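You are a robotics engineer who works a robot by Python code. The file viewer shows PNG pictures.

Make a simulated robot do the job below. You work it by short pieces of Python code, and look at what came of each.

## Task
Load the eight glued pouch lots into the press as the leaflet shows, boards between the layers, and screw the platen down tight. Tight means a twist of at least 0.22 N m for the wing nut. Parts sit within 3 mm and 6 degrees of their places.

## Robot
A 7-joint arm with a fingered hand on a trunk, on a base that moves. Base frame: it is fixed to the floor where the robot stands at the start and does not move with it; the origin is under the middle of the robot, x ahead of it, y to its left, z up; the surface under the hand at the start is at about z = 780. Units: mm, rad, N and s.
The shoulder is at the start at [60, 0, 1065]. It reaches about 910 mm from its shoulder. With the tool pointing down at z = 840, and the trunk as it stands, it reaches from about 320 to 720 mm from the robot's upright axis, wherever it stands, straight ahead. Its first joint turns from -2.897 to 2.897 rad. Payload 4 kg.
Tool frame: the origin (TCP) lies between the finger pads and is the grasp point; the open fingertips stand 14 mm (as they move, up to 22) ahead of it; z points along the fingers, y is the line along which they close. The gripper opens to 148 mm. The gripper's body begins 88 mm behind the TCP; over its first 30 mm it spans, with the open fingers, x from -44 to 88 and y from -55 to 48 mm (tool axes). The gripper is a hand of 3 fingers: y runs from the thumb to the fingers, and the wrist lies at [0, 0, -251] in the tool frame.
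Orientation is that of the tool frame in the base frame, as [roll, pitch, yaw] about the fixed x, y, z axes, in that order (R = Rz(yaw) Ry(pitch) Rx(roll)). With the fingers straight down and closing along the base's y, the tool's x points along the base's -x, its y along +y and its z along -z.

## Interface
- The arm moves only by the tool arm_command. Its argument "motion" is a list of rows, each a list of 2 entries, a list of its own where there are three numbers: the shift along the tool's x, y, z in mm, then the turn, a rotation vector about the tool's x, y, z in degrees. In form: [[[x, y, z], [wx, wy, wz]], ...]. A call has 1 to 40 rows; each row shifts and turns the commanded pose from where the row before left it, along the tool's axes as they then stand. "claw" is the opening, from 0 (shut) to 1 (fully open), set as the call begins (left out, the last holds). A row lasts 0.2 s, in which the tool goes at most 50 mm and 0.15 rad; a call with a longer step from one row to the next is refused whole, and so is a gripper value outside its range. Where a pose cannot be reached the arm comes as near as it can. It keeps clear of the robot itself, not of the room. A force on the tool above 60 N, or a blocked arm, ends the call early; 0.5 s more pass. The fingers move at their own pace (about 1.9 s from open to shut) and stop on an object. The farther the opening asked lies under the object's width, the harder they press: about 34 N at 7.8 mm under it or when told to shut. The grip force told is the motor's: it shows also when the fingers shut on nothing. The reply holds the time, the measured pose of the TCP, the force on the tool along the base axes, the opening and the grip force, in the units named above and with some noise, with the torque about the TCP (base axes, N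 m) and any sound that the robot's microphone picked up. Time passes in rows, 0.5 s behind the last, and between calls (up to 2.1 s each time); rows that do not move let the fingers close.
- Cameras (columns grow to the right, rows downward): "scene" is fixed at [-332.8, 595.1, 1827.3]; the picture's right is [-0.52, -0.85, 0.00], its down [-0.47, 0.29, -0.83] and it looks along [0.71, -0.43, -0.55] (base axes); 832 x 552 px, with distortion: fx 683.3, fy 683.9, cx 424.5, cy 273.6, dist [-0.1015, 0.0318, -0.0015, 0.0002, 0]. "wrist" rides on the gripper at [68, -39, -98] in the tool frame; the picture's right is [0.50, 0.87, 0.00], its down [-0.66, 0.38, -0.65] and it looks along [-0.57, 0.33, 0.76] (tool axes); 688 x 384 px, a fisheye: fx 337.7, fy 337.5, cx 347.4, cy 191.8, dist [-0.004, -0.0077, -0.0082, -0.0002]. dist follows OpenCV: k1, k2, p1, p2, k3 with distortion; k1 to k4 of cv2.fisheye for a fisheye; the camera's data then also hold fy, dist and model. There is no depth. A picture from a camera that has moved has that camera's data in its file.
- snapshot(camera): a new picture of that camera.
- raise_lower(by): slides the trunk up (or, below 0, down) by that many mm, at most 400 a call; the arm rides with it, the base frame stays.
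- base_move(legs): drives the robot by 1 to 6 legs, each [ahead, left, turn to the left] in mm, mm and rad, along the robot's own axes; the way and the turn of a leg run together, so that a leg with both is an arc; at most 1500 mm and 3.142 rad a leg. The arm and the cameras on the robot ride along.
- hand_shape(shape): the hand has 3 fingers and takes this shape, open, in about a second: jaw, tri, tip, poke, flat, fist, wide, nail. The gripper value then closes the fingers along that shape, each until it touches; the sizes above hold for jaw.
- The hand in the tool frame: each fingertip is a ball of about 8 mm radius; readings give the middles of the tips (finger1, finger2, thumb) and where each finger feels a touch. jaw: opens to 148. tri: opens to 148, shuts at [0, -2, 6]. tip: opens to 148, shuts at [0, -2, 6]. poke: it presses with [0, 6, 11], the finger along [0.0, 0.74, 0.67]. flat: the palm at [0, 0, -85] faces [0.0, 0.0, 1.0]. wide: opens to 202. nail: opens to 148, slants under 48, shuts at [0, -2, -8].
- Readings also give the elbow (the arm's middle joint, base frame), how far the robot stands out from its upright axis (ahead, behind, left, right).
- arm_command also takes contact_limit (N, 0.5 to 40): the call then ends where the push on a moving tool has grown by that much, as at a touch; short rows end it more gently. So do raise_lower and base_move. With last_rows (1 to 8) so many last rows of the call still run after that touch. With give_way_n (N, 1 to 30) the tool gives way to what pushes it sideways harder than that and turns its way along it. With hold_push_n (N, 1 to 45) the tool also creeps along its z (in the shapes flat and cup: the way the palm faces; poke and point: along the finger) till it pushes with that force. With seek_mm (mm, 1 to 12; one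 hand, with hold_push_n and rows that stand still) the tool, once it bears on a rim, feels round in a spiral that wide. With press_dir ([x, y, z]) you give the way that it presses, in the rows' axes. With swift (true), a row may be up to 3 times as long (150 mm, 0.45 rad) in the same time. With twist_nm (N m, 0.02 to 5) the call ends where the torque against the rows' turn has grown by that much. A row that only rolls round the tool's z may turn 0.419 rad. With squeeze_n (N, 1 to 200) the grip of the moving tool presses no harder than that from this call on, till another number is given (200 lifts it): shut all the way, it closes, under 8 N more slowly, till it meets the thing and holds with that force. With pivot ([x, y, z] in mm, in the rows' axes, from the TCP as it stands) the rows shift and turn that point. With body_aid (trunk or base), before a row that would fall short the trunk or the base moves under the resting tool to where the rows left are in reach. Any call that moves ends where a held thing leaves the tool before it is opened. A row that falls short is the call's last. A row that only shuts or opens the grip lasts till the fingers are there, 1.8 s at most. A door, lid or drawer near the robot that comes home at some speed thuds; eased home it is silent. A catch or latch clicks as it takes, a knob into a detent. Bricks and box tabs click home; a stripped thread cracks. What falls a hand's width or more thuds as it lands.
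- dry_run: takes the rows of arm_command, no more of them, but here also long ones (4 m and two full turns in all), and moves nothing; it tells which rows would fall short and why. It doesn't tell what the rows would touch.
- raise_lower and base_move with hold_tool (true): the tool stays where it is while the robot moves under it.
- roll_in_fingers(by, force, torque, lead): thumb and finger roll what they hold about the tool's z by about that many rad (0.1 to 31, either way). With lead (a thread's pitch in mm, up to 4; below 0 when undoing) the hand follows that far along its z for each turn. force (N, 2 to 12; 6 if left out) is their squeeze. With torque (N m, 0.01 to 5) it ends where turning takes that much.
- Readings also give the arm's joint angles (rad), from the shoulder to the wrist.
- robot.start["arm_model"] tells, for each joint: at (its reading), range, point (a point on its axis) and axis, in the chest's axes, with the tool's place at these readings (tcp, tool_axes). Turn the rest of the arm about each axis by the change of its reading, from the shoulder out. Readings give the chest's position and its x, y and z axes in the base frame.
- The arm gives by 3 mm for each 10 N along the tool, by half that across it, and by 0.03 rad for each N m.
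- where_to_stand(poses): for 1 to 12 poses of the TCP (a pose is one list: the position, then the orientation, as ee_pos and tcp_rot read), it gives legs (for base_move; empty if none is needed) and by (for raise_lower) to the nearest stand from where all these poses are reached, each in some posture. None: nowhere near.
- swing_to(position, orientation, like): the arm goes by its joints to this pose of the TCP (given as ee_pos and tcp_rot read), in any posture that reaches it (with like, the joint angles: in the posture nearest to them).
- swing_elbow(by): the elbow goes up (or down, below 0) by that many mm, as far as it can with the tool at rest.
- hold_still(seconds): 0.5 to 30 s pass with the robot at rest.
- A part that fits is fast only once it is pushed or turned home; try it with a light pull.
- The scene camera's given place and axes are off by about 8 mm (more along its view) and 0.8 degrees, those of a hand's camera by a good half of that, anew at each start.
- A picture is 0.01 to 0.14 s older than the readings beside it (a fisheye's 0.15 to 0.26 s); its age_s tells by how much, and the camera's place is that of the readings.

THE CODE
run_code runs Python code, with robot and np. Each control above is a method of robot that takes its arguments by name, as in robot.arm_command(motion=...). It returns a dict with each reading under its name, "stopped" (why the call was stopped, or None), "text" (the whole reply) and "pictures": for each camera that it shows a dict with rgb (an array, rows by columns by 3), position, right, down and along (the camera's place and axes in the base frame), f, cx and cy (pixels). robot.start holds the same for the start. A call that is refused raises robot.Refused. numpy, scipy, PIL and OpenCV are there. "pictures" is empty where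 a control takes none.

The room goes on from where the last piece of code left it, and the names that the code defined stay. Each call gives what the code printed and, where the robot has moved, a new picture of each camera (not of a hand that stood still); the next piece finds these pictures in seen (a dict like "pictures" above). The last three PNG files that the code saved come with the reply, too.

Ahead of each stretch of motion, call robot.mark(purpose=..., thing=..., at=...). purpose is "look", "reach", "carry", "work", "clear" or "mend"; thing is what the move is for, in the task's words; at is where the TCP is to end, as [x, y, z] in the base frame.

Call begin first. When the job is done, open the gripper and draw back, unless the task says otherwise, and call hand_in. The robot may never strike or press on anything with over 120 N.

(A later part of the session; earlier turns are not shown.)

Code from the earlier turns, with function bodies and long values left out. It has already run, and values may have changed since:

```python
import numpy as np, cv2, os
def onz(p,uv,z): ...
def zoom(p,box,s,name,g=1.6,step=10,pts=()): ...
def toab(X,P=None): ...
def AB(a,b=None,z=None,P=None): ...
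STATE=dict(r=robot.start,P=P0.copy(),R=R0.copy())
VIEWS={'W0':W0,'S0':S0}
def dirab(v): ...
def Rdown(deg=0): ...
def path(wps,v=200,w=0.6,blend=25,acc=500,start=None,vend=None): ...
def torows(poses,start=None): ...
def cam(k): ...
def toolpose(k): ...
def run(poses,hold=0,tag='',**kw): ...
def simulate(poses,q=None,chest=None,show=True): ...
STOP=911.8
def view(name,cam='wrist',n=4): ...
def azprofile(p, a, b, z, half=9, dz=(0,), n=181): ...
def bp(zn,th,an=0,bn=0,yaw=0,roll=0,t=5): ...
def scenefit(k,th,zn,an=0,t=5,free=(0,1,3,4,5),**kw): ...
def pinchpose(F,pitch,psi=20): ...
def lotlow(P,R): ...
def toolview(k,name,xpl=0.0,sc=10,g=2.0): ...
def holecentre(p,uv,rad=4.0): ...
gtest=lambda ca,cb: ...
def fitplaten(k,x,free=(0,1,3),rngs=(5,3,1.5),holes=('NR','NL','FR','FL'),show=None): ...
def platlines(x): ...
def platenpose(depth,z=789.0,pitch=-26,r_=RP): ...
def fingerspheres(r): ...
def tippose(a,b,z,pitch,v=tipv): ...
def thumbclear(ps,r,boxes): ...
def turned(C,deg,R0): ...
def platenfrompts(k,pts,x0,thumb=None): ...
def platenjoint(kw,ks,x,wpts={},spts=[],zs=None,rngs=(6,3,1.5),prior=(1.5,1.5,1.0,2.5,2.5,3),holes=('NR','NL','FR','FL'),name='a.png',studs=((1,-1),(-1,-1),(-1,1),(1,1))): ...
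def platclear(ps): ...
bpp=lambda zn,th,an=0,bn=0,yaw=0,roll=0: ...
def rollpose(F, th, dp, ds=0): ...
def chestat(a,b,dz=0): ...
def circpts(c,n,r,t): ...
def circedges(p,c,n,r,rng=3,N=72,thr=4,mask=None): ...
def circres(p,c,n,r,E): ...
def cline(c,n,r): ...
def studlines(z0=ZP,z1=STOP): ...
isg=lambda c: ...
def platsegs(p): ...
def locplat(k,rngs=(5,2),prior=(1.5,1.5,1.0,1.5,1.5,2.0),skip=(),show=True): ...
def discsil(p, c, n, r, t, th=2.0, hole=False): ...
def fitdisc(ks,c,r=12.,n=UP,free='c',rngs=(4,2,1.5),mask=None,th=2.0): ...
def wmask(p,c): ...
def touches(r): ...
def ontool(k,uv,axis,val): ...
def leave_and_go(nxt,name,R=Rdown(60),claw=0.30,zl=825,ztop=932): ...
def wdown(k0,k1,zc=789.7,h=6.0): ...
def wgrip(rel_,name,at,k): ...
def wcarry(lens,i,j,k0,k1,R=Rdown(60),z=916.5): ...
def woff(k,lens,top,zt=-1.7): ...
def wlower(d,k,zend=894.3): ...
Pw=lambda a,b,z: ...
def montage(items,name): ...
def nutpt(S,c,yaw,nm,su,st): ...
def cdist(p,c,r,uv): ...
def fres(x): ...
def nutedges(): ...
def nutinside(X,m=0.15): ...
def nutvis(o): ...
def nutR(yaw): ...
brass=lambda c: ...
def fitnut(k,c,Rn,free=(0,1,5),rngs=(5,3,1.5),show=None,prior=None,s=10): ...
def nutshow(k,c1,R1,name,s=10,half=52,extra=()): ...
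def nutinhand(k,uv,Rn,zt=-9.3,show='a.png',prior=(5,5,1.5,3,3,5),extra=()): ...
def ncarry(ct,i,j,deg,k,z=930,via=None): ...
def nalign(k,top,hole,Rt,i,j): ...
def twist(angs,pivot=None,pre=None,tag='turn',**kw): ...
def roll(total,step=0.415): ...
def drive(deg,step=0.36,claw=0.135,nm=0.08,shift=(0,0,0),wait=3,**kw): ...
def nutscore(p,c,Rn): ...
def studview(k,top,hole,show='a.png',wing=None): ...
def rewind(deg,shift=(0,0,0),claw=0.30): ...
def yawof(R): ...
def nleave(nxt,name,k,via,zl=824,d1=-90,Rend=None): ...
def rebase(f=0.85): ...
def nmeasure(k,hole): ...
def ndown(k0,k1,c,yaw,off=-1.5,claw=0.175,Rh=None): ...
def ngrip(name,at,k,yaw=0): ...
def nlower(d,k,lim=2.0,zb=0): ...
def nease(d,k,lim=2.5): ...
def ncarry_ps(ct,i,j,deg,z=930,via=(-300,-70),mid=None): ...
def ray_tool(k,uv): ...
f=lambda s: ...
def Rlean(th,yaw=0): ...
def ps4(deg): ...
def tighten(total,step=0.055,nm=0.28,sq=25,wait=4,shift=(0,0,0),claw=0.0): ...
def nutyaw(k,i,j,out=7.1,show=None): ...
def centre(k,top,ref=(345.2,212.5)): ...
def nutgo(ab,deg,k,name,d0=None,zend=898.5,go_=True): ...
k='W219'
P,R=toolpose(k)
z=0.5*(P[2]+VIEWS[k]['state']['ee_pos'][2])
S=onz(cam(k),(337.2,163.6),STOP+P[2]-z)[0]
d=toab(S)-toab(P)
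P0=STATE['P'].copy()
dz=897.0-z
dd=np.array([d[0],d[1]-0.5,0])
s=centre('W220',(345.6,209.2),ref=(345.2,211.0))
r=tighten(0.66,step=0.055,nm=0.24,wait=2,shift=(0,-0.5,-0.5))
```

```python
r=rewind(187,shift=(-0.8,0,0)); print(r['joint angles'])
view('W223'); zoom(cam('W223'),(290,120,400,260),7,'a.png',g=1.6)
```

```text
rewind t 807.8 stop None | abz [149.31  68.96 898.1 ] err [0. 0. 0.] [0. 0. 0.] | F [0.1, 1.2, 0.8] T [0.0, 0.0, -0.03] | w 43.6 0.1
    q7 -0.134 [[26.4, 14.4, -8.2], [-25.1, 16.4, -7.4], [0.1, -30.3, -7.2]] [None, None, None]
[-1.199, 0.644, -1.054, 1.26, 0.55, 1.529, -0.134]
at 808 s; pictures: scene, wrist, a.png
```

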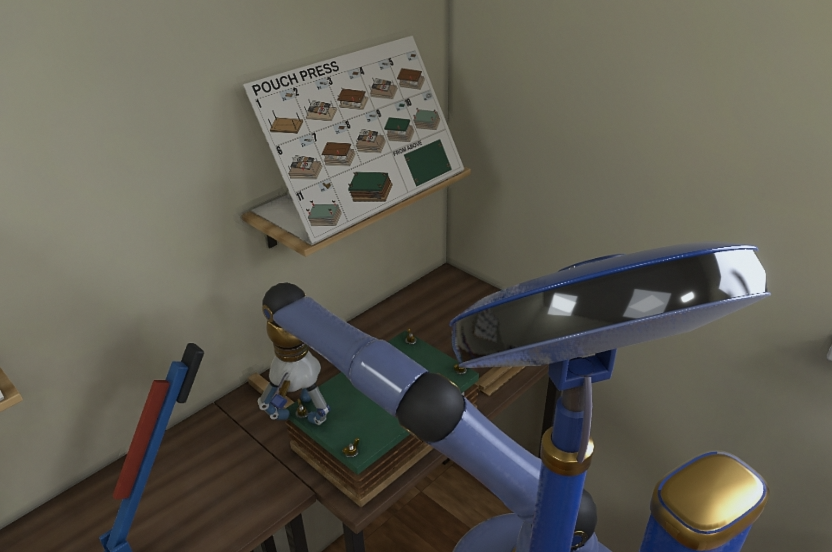

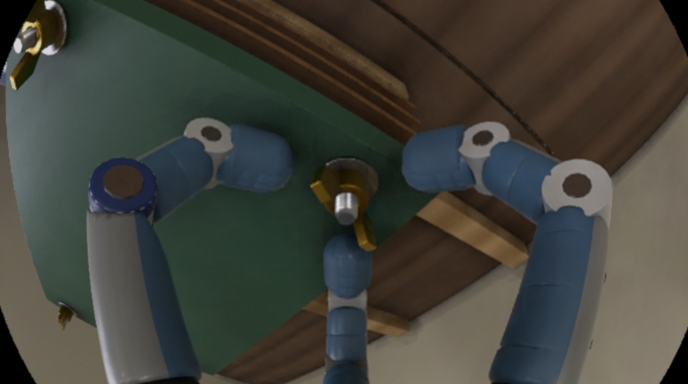

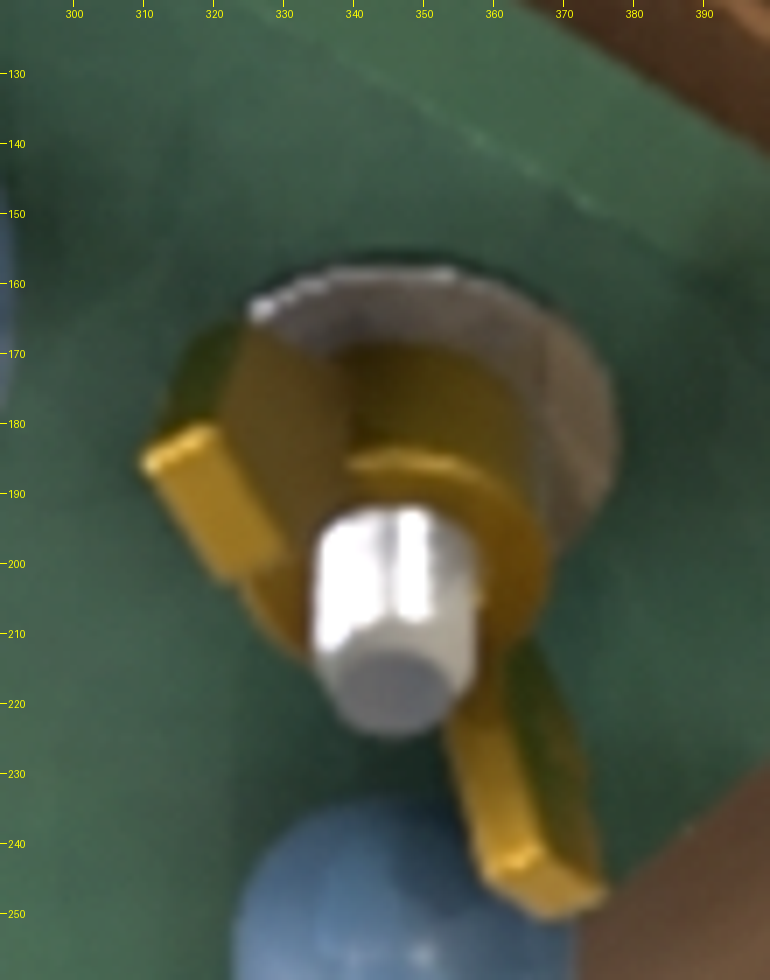

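```python
d_,wd=studview('W223',(345.3,218.6),(346,200.8),'b.png',wing=120); s=centre('W223',(345.3,218.6),ref=(345.2,216)); print(s)
r=tighten(2.3,step=0.065,nm=0.28,shift=(s[0],s[1],-0.9))
view('W224'); zoom(cam('W224'),(290,120,400,260),7,'a.png',g=1.6)
```

```text
nut [146.28  71.85 891.7 ] yaw -23.7 tilt a,b [0. 0.] n 147 res 0.44
W223 stud-tool ab [-3.55  2.3 ] stud out of nut 8.7 gap -1.4 wing dir in tool 119.0
[-1.02  0.75]
tighten t 817.2 stop None | abz [148.66  69.09 894.  ] err [0. 0. 0.] [0. 0. 0.] | F [-1.8, -1.5, 0.5] T [-0.06, -0.07, 0.12] | w 13.8 24.9
    hand turned 133.9 q7 1.998 [[13.4, 5.3, -8.9], [-10.9, 5.3, -9.1], [0.0, -13.4, -10.1]] [[7.9, 4.1, -5.1], [-5.6, 4.5, -4.9], [4.5, -11.5, -8.7]] ['stops so far: 1']
at 817 s; pictures: scene, wrist, b.png, a.png
```

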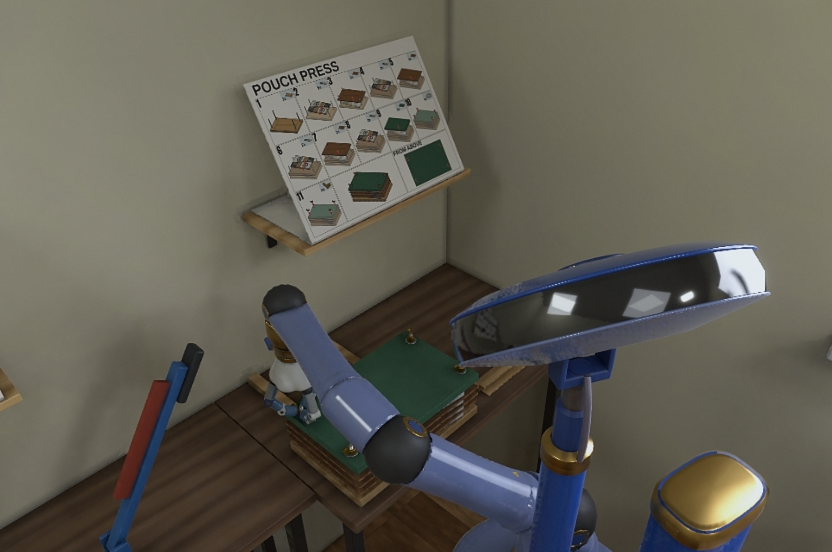

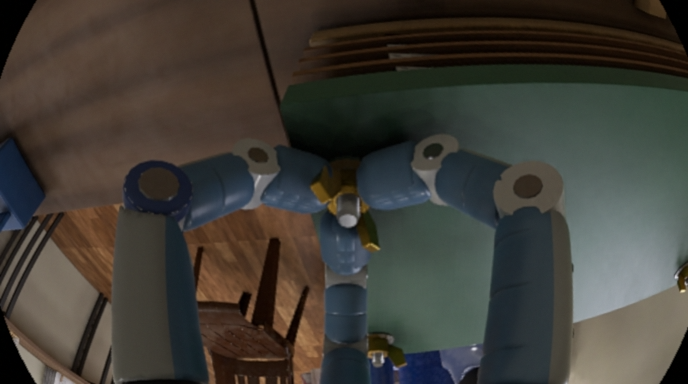

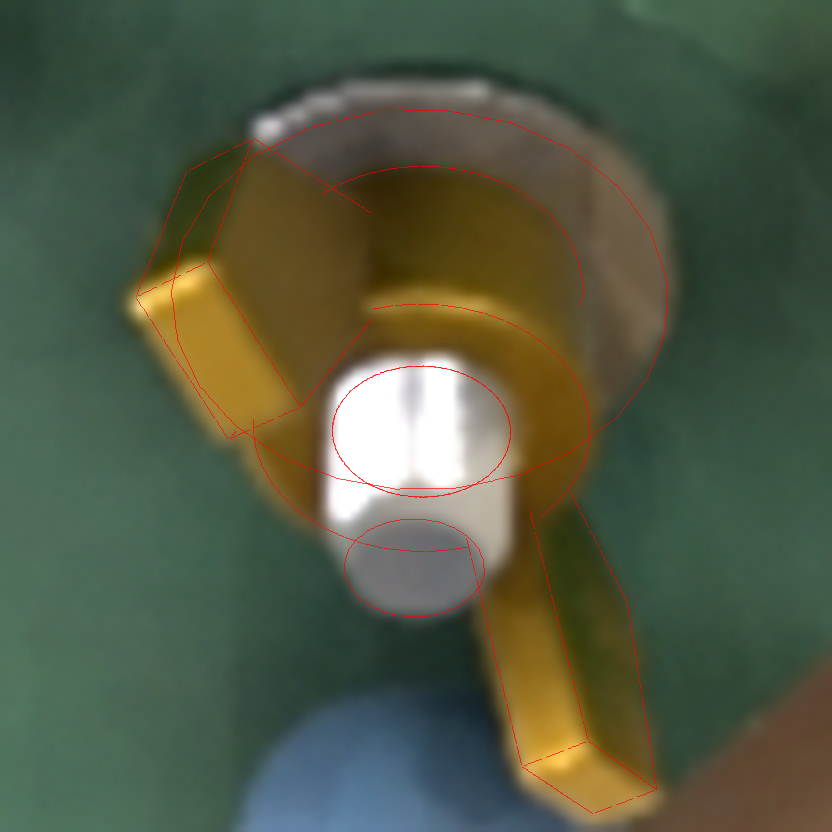

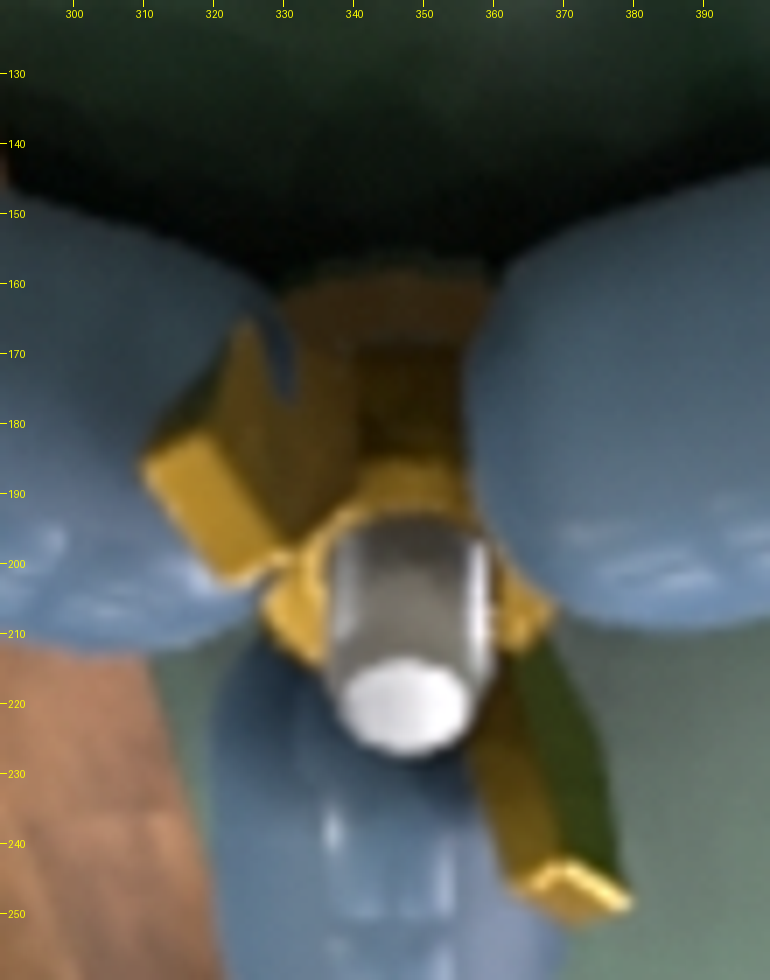

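```python
d_,wd=studview('W224',(347.5,220.7),(347.5,201.7),'b.png',wing=117)
zoom(cam('W224'),(260,0,560,130),3,'a.png',g=1.8)
zoom(cam('W180'),(250,0,550,130),3,'c.png',g=1.8)
```

```text
nut [147.24  66.84 891.71] yaw -156.2 tilt a,b [0. 0.] n 112 res 0.29
W224 stud-tool ab [-0.4  -1.45] stud out of nut 9.05 gap -1.75 wing dir in tool 117.5
at 817 s; pictures: b.png, a.png, c.png
```

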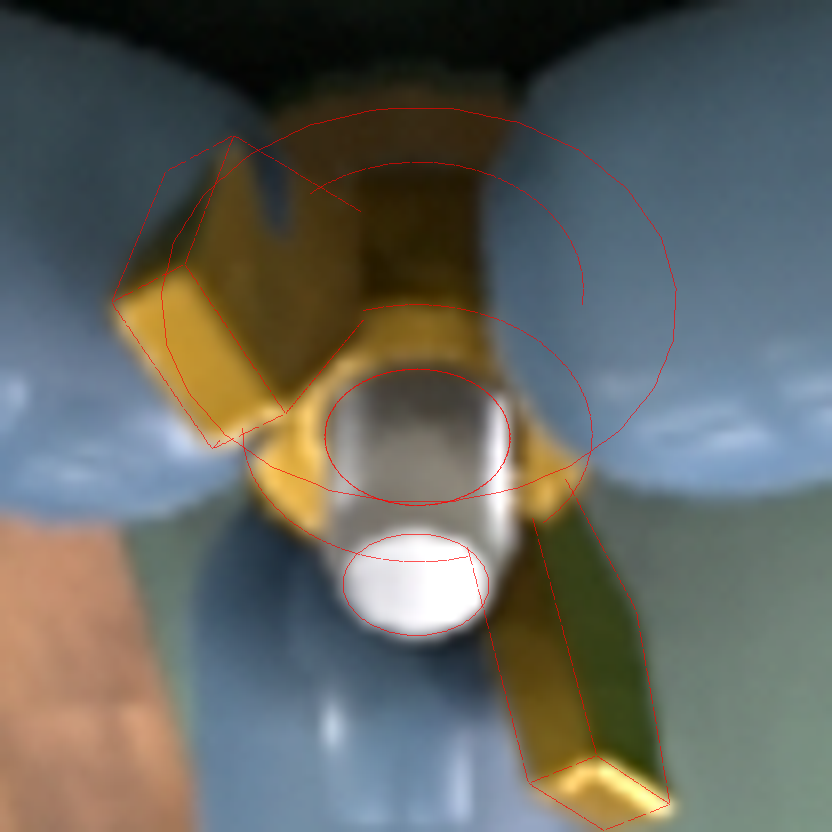

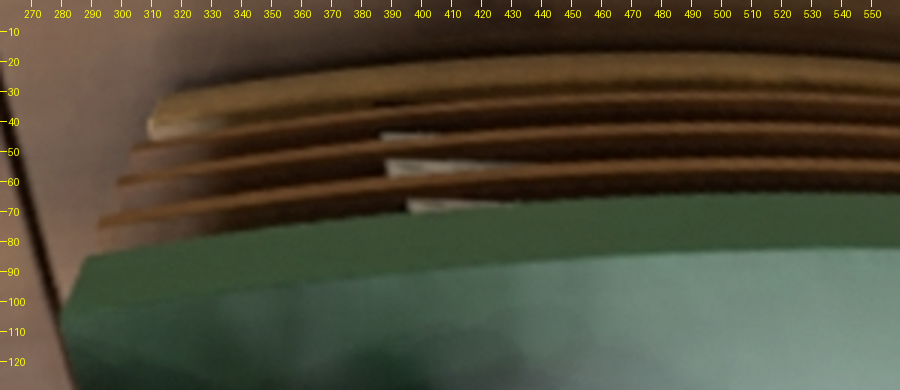

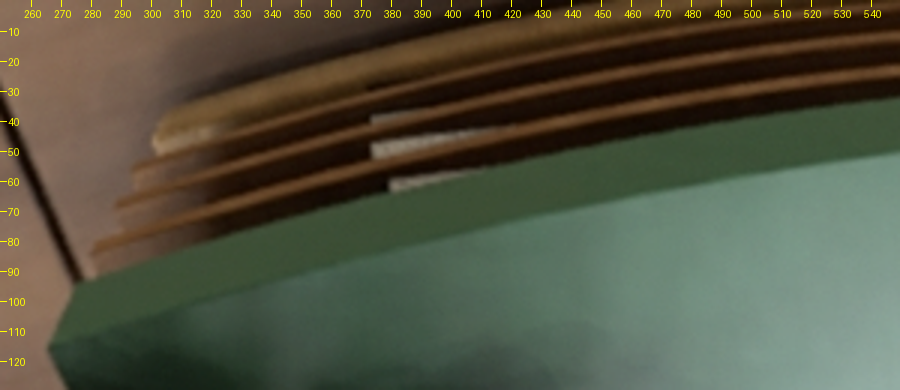

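```python
r=tighten(0.88,step=0.055,nm=0.18,wait=0)
view('W225'); zoom(cam('W225'),(290,120,400,260),7,'a.png',g=1.6)
```

```text
tighten t 821.0 stop stopped in row 16: the torque grew by the amount asked; the commanded pose is now the measured one | abz [150.19  68.79 893.2 ] err [0. 0. 0.] [0. 0. 0.] | F [0.4, 3.9, 0.2] T [-0.17, -0.03, 0.25] | w 13.6 24.7
    hand turned 46.4 q7 2.768 [[13.8, 4.1, -8.6], [-10.2, 7.1, -10.4], [0.0, -13.4, -10.1]] [[9.1, 3.5, -4.5], [-5.5, 4.8, -5.0], [4.5, -11.1, -8.8]] ['stops so far: 1']
at 821 s; pictures: scene, wrist, a.png
```

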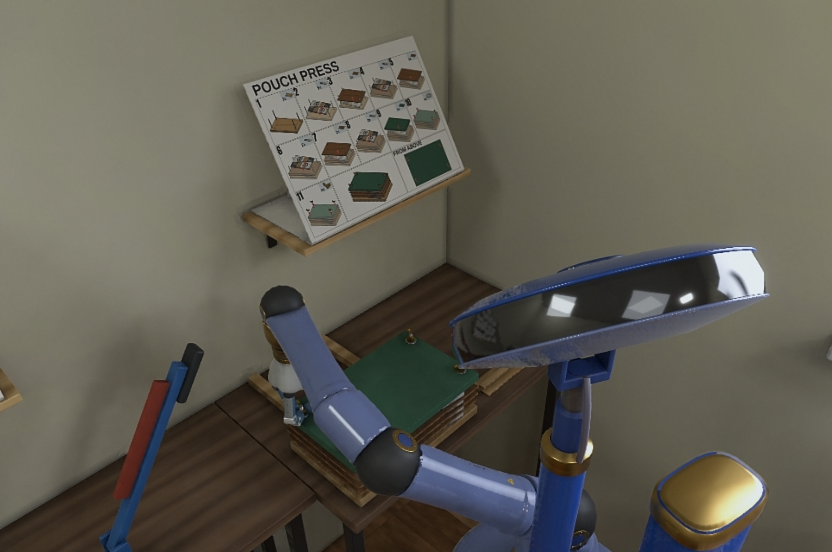

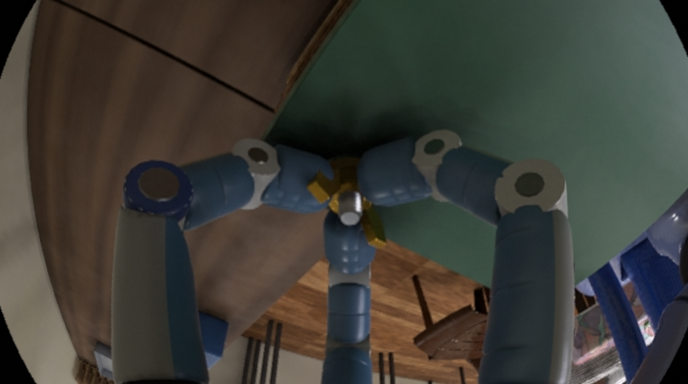

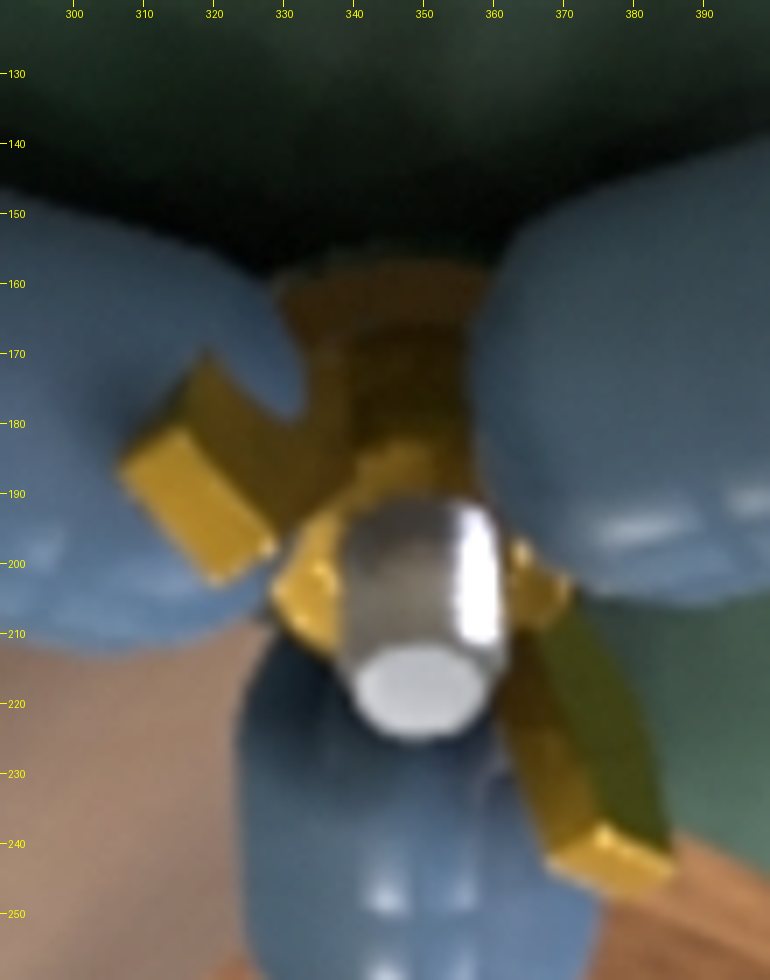

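```python
d_,wd=studview('W225',(349.4,218.3),(349.6,199.3),'b.png',wing=110)
r=tighten(0.17,step=0.028,nm=0.12,wait=0)
view('W226'); zoom(cam('W226'),(290,120,400,260),7,'a.png',g=1.6)
```

```text
nut [149.    67.65 892.25] yaw 164.5 tilt a,b [0. 0.] n 118 res 0.38
W225 stud-tool ab [-0.41 -1.1 ] stud out of nut 9.3 gap -2.0 wing dir in tool 110.6
tighten t 822.3 stop stopped in row 3: the torque grew by the amount asked; the commanded pose is now the measured one | abz [150.27  69.64 893.4 ] err [0. 0. 0.] [0. 0. 0.] | F [-2.0, 4.6, -0.1] T [-0.19, 0.01, 0.29] | w 13.8 25.7
    hand turned 2.9 q7 2.817 [[13.6, 5.7, -7.9], [-8.1, 5.8, -10.5], [0.0, -13.4, -10.1]] [[10.2, 2.5, -5.3], [-4.4, 4.2, -4.6], [4.1, -11.9, -8.3]] ['stops so far: 1']
at 822 s; pictures: scene, wrist, b.png, a.png
```

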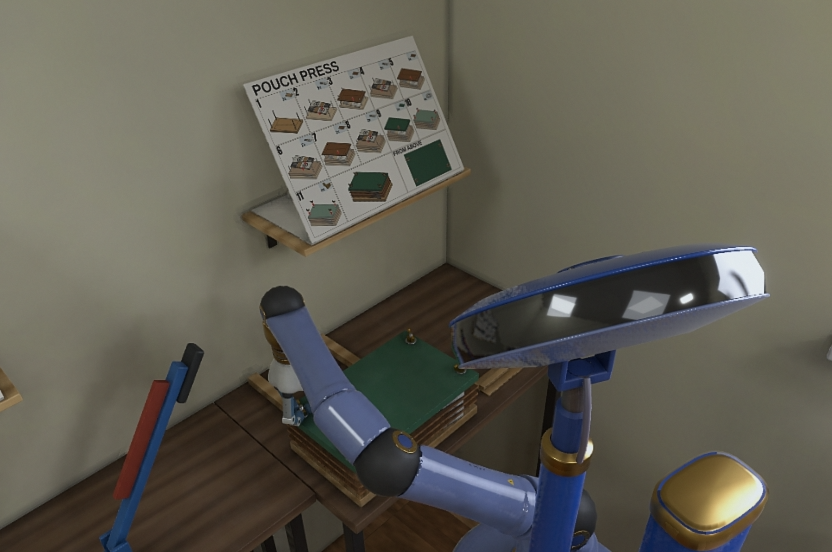

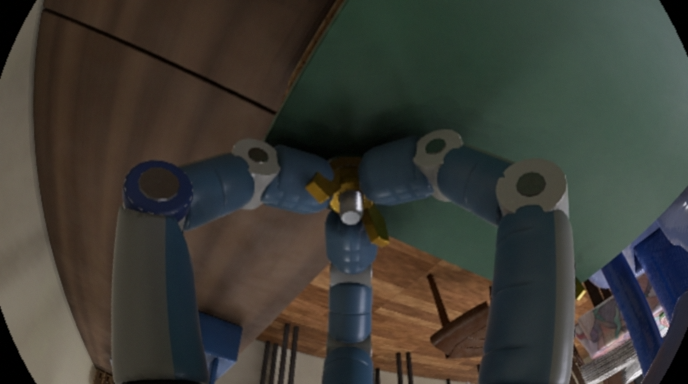

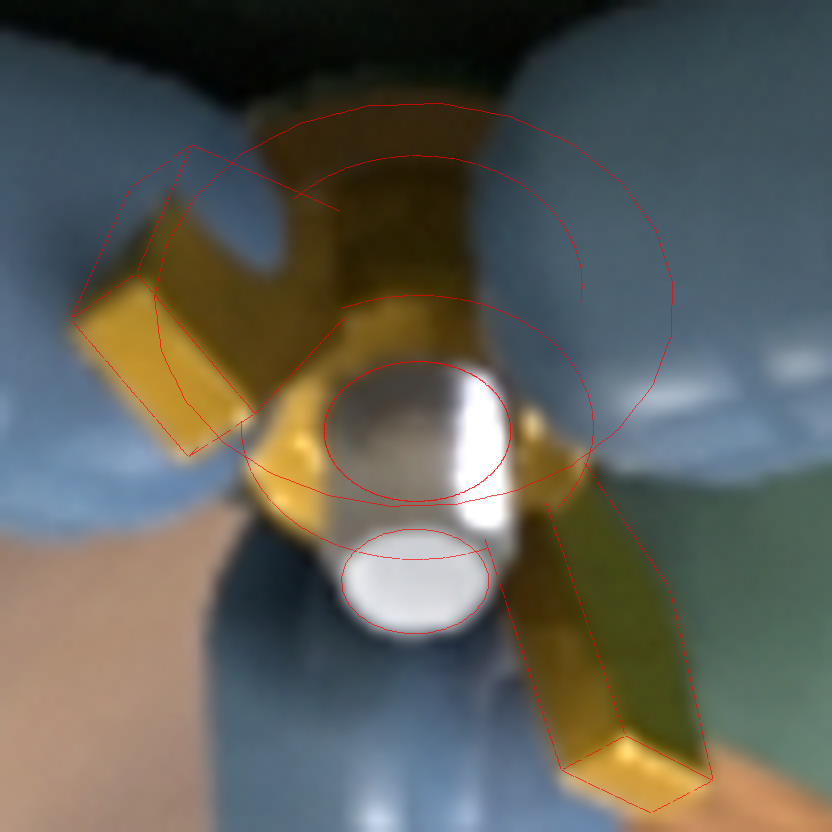

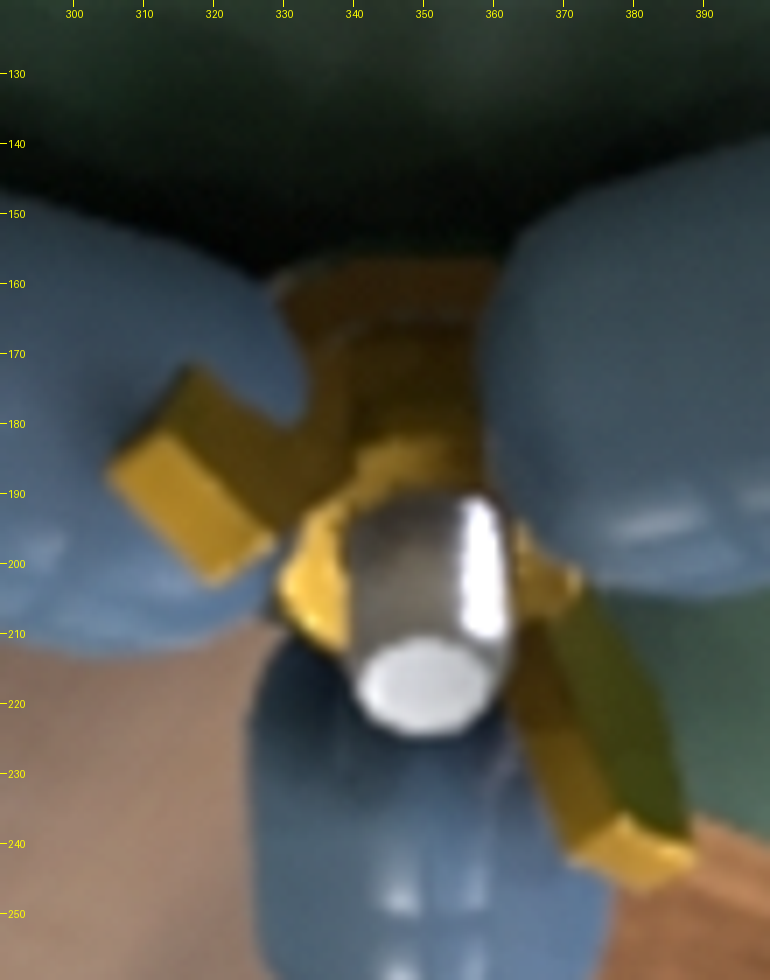

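```python
r=tighten(0.14,step=0.028,nm=0.15,wait=0)
view('W227'); d_,wd=studview('W227',(351,216.8),(350.7,198),'a.png',wing=104); print(yawof(STATE['R']))
```

```text
tighten t 824.1 stop None | abz [152.79  69.51 893.3 ] err [0. 0. 0.] [0. 0. 0.] | F [-4.6, 4.5, 0.6] T [-0.25, 0.01, 0.28] | w 13.8 24.6
    hand turned 7.7 q7 2.95 [[15.5, 4.5, -8.2], [-7.2, 7.1, -10.2], [0.0, -13.4, -10.1]] [[11.7, 0.7, -4.1], [-2.0, 4.3, -5.1], [4.3, -13.0, -7.7]] ['stops so far: 1']
nut [150.06  68.39 892.27] yaw 164.2 tilt a,b [0. 0.] n 120 res 0.41
W227 stud-tool ab [-1.06 -1.48] stud out of nut 10.65 gap -3.35 wing dir in tool 100.3
174.45144943679654
at 824 s; pictures: scene, wrist, a.png
```

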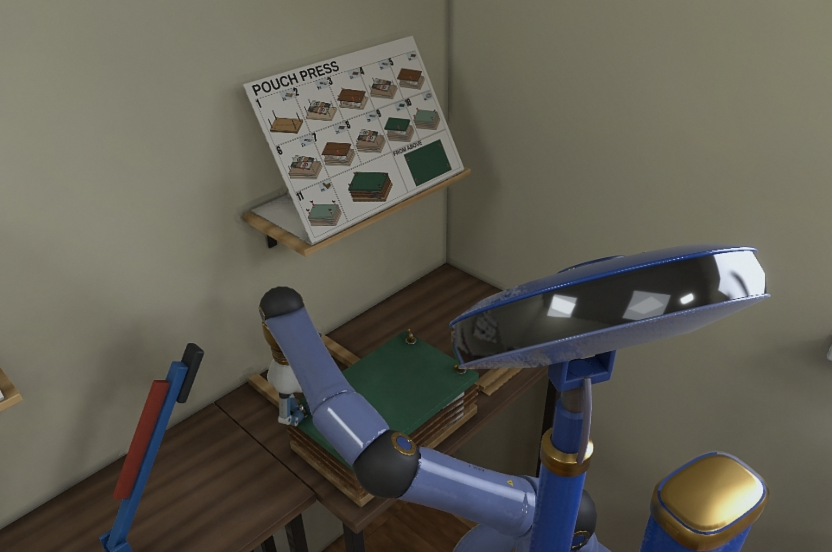

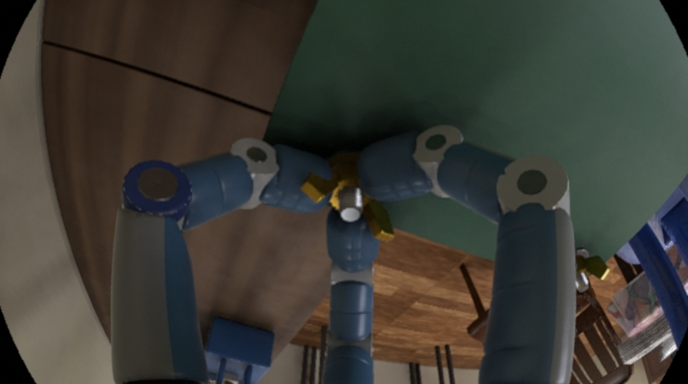

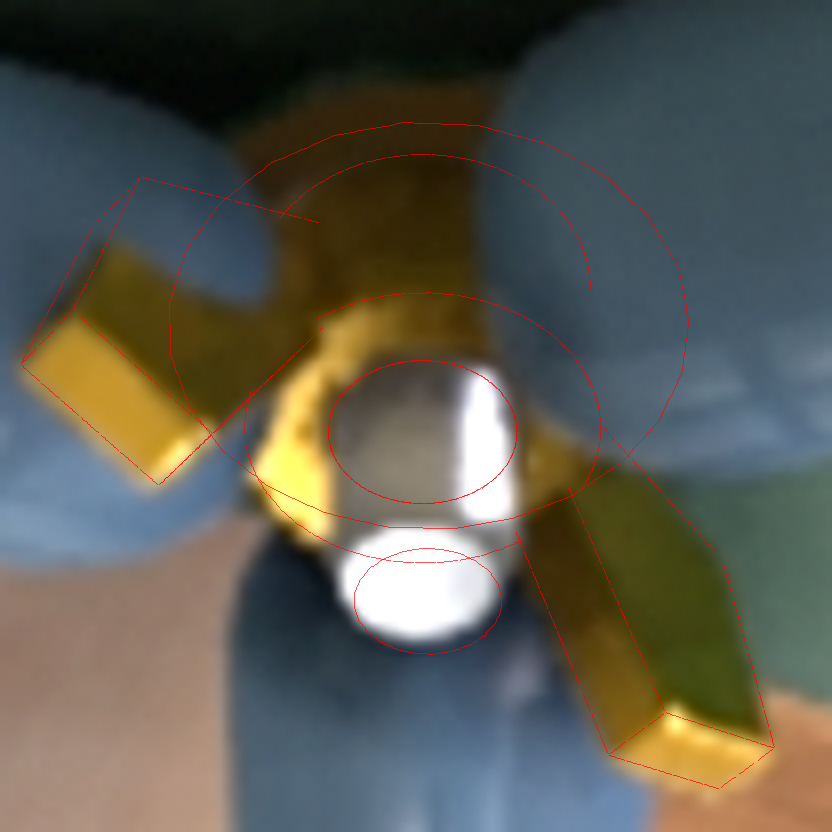

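```python
ps=nutgo((-146.5,-70.5),118.6,'W228','wing nut 1',d0=-185.5,go_=False)
print(np.array([np.r_[toab(P),yawof(R)] for P,R in ps])[::3].round(0))
print(len(ps)); 
print(robot.dry_run(motion=torows(ps[:40]))['text'][:200])
```

```text
from -185.5 rows 41
ik err 0.2 limit gap 0.03 {'shelf': (47, 13, 24), 'studs': (47, 2, 28)} q [-0.95  0.06 -1.11  1.83  0.05  1.29 -2.5 ] elbow [ -14. -363. 1204.]
[[ 153.   70.  893.  174.]
 [ 153.   70.  898.  174.]
 [ 153.   70.  922. -178.]
 [ 133.   60.  931. -155.]
 [ 108.   48.  931. -131.]
 [  82.   37.  931. -107.]
 [  57.   25.  931.  -83.]
 [  32.   13.  931.  -59.]
 [   7.    1.  931.  -35.]
 [ -19.  -11.  931.  -11.]
 [ -44.  -23.  931.   13.]
 [ -69.  -34.  931.   36.]
 [ -94.  -46.  931.   60.]
 [-120.  -58.  931.   84.]
 [-145.  -70.  931.  108.]
 [-146.  -70.  898.  119.]]
46
every row is in reach
fingertips at the last pose, as now bent (base frame): [[505.0, 30.0, 937.0], [527.0, 36.0, 940.0], [524.0, 15.0, 939.0]]
at 824 s; pictures: scene, wrist
```

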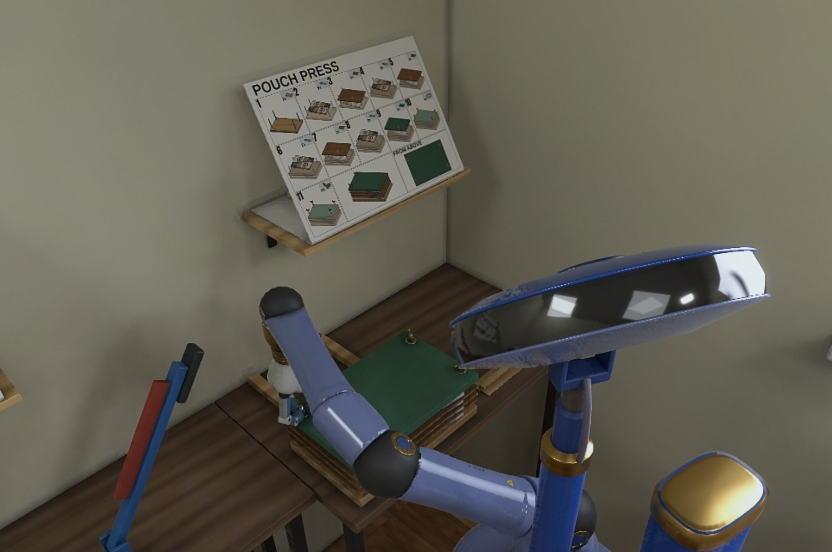

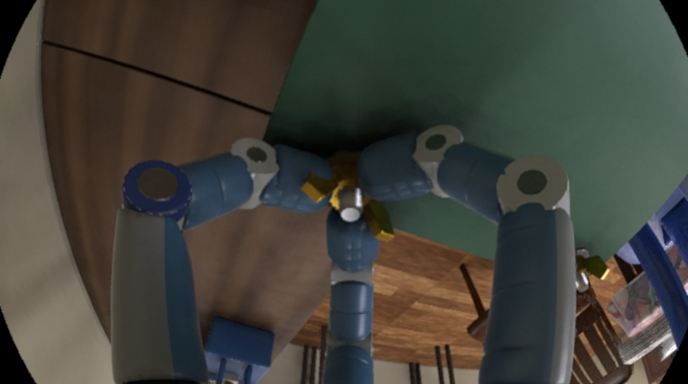

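```python
def nutgo(ab,deg,k,name,d0=None,zend=898.5,go_=True):
    P0=STATE['P'].copy(); a0=toab(P0); R0=STATE['R']; y=yawof(R0); d0=y if d0 is None else y+360*round((d0-y)/360); f=lambda s:Rdown(d0+s*(deg-d0))
    ps0=[(P0,R0)]*3+[(P0+[0,0,h],R0) for h in(6,18)]
    mids=[(AB(a0[0]+t*(ab[0]-a0[0]),a0[1]+t*(ab[1]-a0[1]),931),f(0.04+0.93*t)) for t in np.linspace(0,1,6)]
    ps=path(mids+[(AB(ab[0],ab[1],915),f(1)),(AB(ab[0],ab[1],zend),f(1))],v=150,w=0.74,blend=11,acc=330,start=ps0[-1])
    print('from',round(d0,1),'rows',len(ps)); q=simulate(ps0+ps)
    if not go_: return ps0+ps
    assert abs(q[6])<2.9 and q[5]<1.8
    robot.mark(purpose='clear',thing='wing nut',at=[float(v) for v in AB(a0[0],a0[1],931)])
    r=run(ps0,claw=0.30,tag='open')
    if r['stopped']: return r
    robot.mark(purpose='reach',thing=name,at=[float(v) for v in AB(ab[0],ab[1],896)])
    r=run(ps,hold=max(0,min(2,40-len(ps))),tag='to '+name); print(r['joint angles'],touches(r)); view(k); zoom(cam(k),(290,120,400,260),7,'a.png',g=1.6); return r
r=nutgo((-146.5,-70.5),118.6,'W228','wing nut 1',d0=-185.5)
```

```text
from -185.5 rows 39
ik err 0.2 limit gap 0.03 {'shelf': (47, 12, 24), 'studs': (47, 2, 28)} q [-0.95  0.06 -1.11  1.83  0.05  1.29 -2.5 ] elbow [ -14. -363. 1204.]
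open t 827.0 stop None | abz [149.59  68.72 911.2 ] err [ 0.1 -3.3 -0.1] [ 0.24 -0.02 -0.74] | F [-0.3, 0.2, -1.2] T [0.0, -0.01, 0.01] | w 47.2 0.0
    tips [[26.7, 15.3, -8.1], [-26.5, 15.0, -7.4], [0.0, -30.8, -8.2]] ['stops so far: 1']
to wing nut 1 t 835.3 stop None | abz [-147.3   -75.23  895.2 ] err [-4.35 -2.03 -3.3 ] [ 0.47  0.22 -0.46] | F [-0.3, 0.4, -0.3] T [0.01, -0.01, 0.01] | w 47.2 0.1
    tips [[25.3, 15.8, -7.8], [-26.5, 15.0, -7.4], [0.0, -30.8, -8.2]] ['stops so far: 1']
[-0.874, 0.04, -1.028, 1.841, 0.045, 1.285, -2.489] [None, None, None]
at 835 s; pictures: scene, wrist, a.png
```

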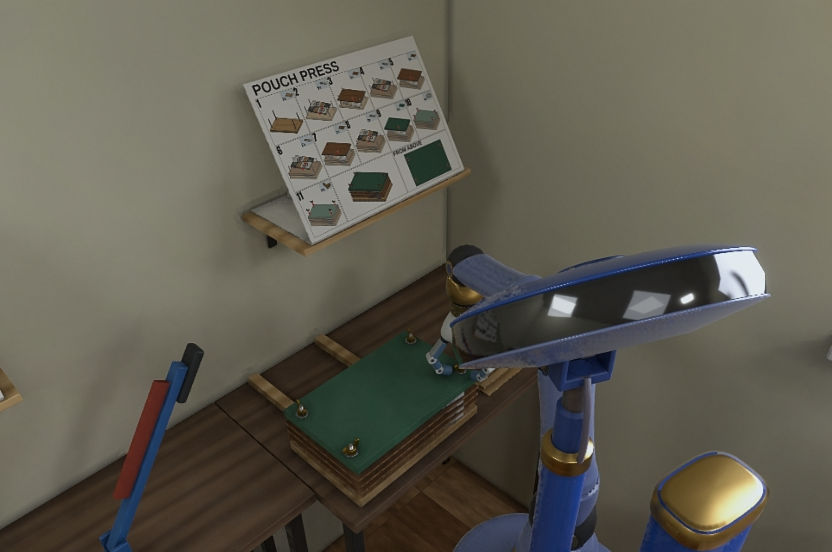

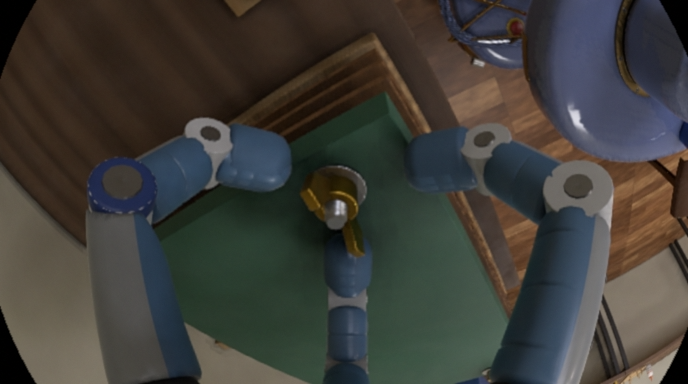

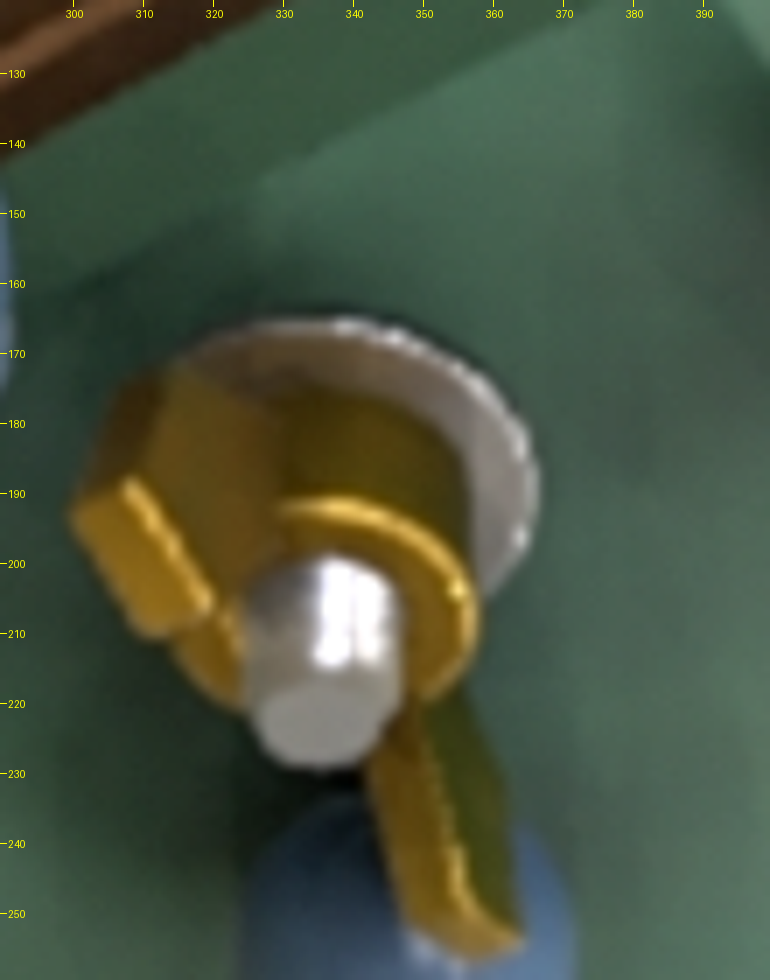

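```python
d_,wd=studview('W228',(335.2,223.0),(336,207.5),'b.png',wing=120); s=centre('W228',(335.2,223.0),ref=(345.6,215.5)); print(s)
robot.mark(purpose='work',thing='wing nut 1',at=[float(v) for v in AB(-146.5,-71,895.5)])
r=tighten(4.3,step=0.12,nm=0.25,shift=(s[0],s[1],0.4))
view('W229'); zoom(cam('W229'),(290,120,400,260),7,'a.png',g=1.6)
```

```text
nut [-145.52  -70.74  894.46] yaw 87.0 tilt a,b [0. 0.] n 141 res 0.49
W228 stud-tool ab [2.03 5.63] stud out of nut 7.4 gap -0.1 wing dir in tool 121.1
[1.25 5.09]
tighten t 844.5 stop None | abz [-143.68  -71.43  895.3 ] err [0. 0. 0.] [0. 0. 0.] | F [-10.0, 2.2, 0.0] T [-0.11, -0.08, 0.21] | w 8.3 24.5
    hand turned -112.4 q7 1.15 [[14.2, 7.6, -7.7], [-10.1, 6.2, -9.5], [0.4, -11.1, -7.3]] [[9.7, 3.7, -2.8], [-5.5, 3.9, -4.3], [4.4, -9.4, -4.9]] ['stops so far: 1']
at 844 s; pictures: scene, wrist, b.png, a.png
```

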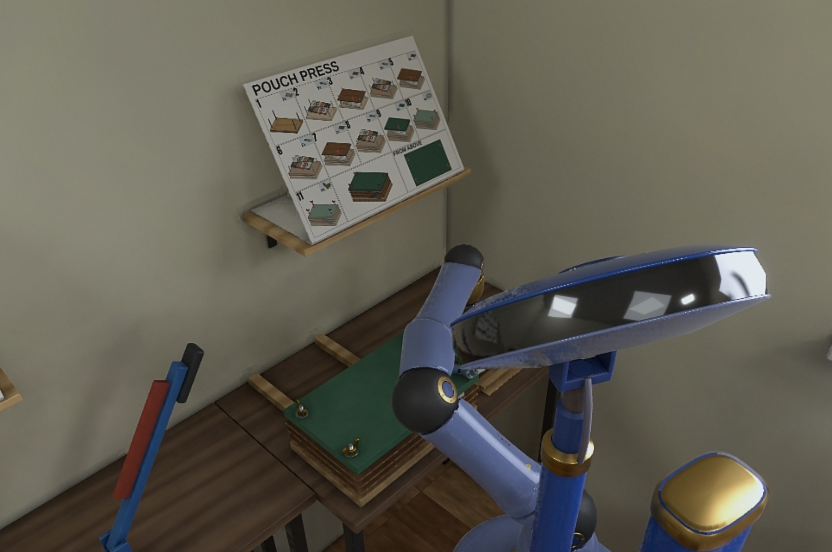

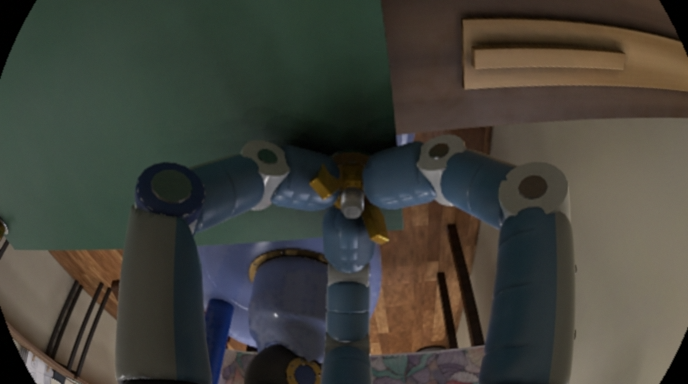

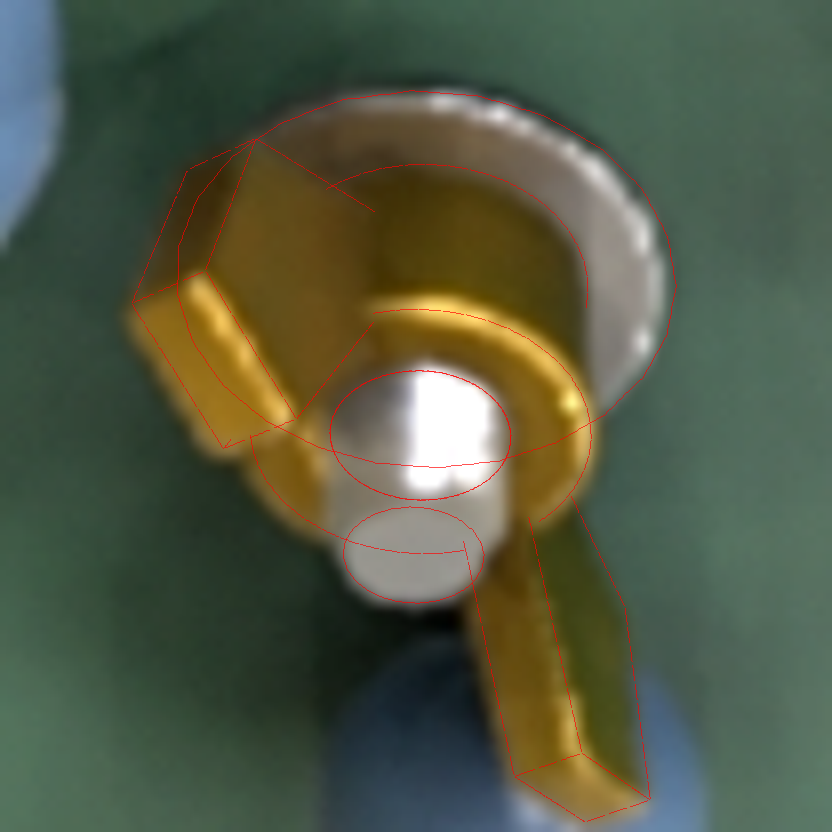

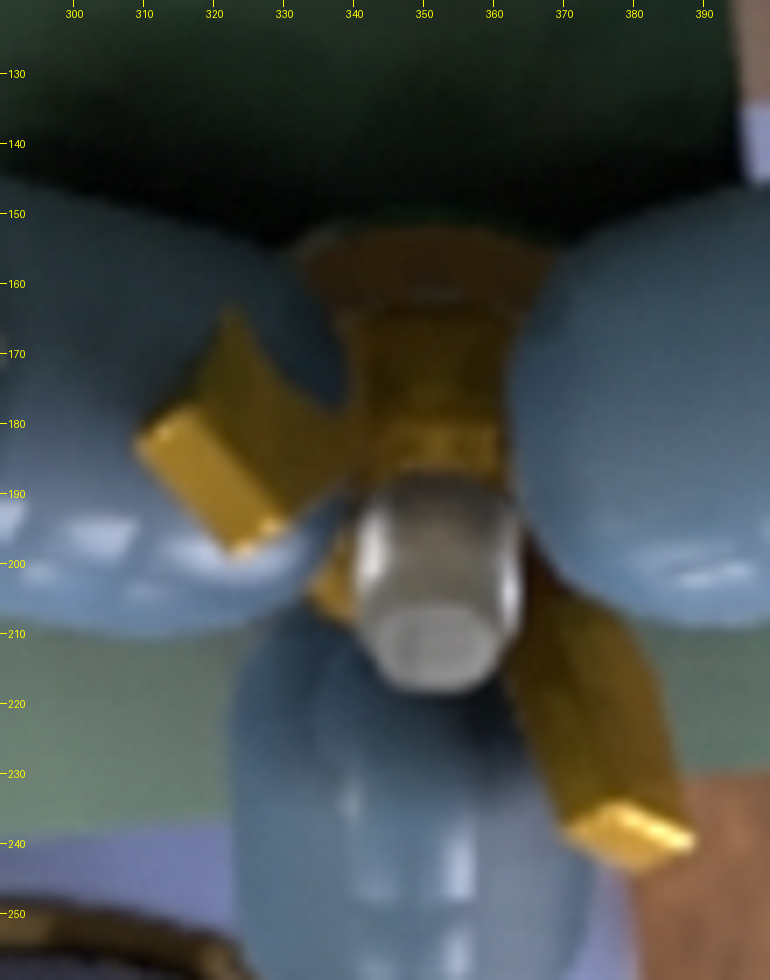

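```python
d_,wd=studview('W229',(352.1,212),(352.1,195.6),'b.png',wing=110); print(STATE['r']['joint angles'])
r=tighten(1.4,step=0.04,nm=0.15,wait=2,shift=(0.7,-1.4,-0.3))
view('W230'); zoom(cam('W230'),(290,120,400,260),7,'a.png',g=1.6)
```

```text
nut [-146.84  -71.28  894.05] yaw -149.5 tilt a,b [0. 0.] n 109 res 0.45
W229 stud-tool ab [-2.37  0.02] stud out of nut 8.1 gap -0.8 wing dir in tool 110.2
[-1.105, 0.757, -1.852, 1.831, 0.723, 1.578, 1.15]
tighten t 846.7 stop stopped in row 8: the torque grew by the amount asked; the commanded pose is now the measured one | abz [-142.31  -73.02  896.6 ] err [0. 0. 0.] [0. 0. 0.] | F [-3.5, 2.3, 0.0] T [-0.03, -0.16, 0.3] | w 8.1 25.3
    hand turned 11.1 q7 1.307 [[16.2, 5.8, -8.5], [-8.1, 7.3, -10.2], [0.0, -11.9, -6.9]] [[12.0, 2.6, -3.3], [-1.8, 5.4, -4.1], [4.0, -9.4, -4.0]] ['stops so far: 1']
at 847 s; pictures: scene, wrist, b.png, a.png
```

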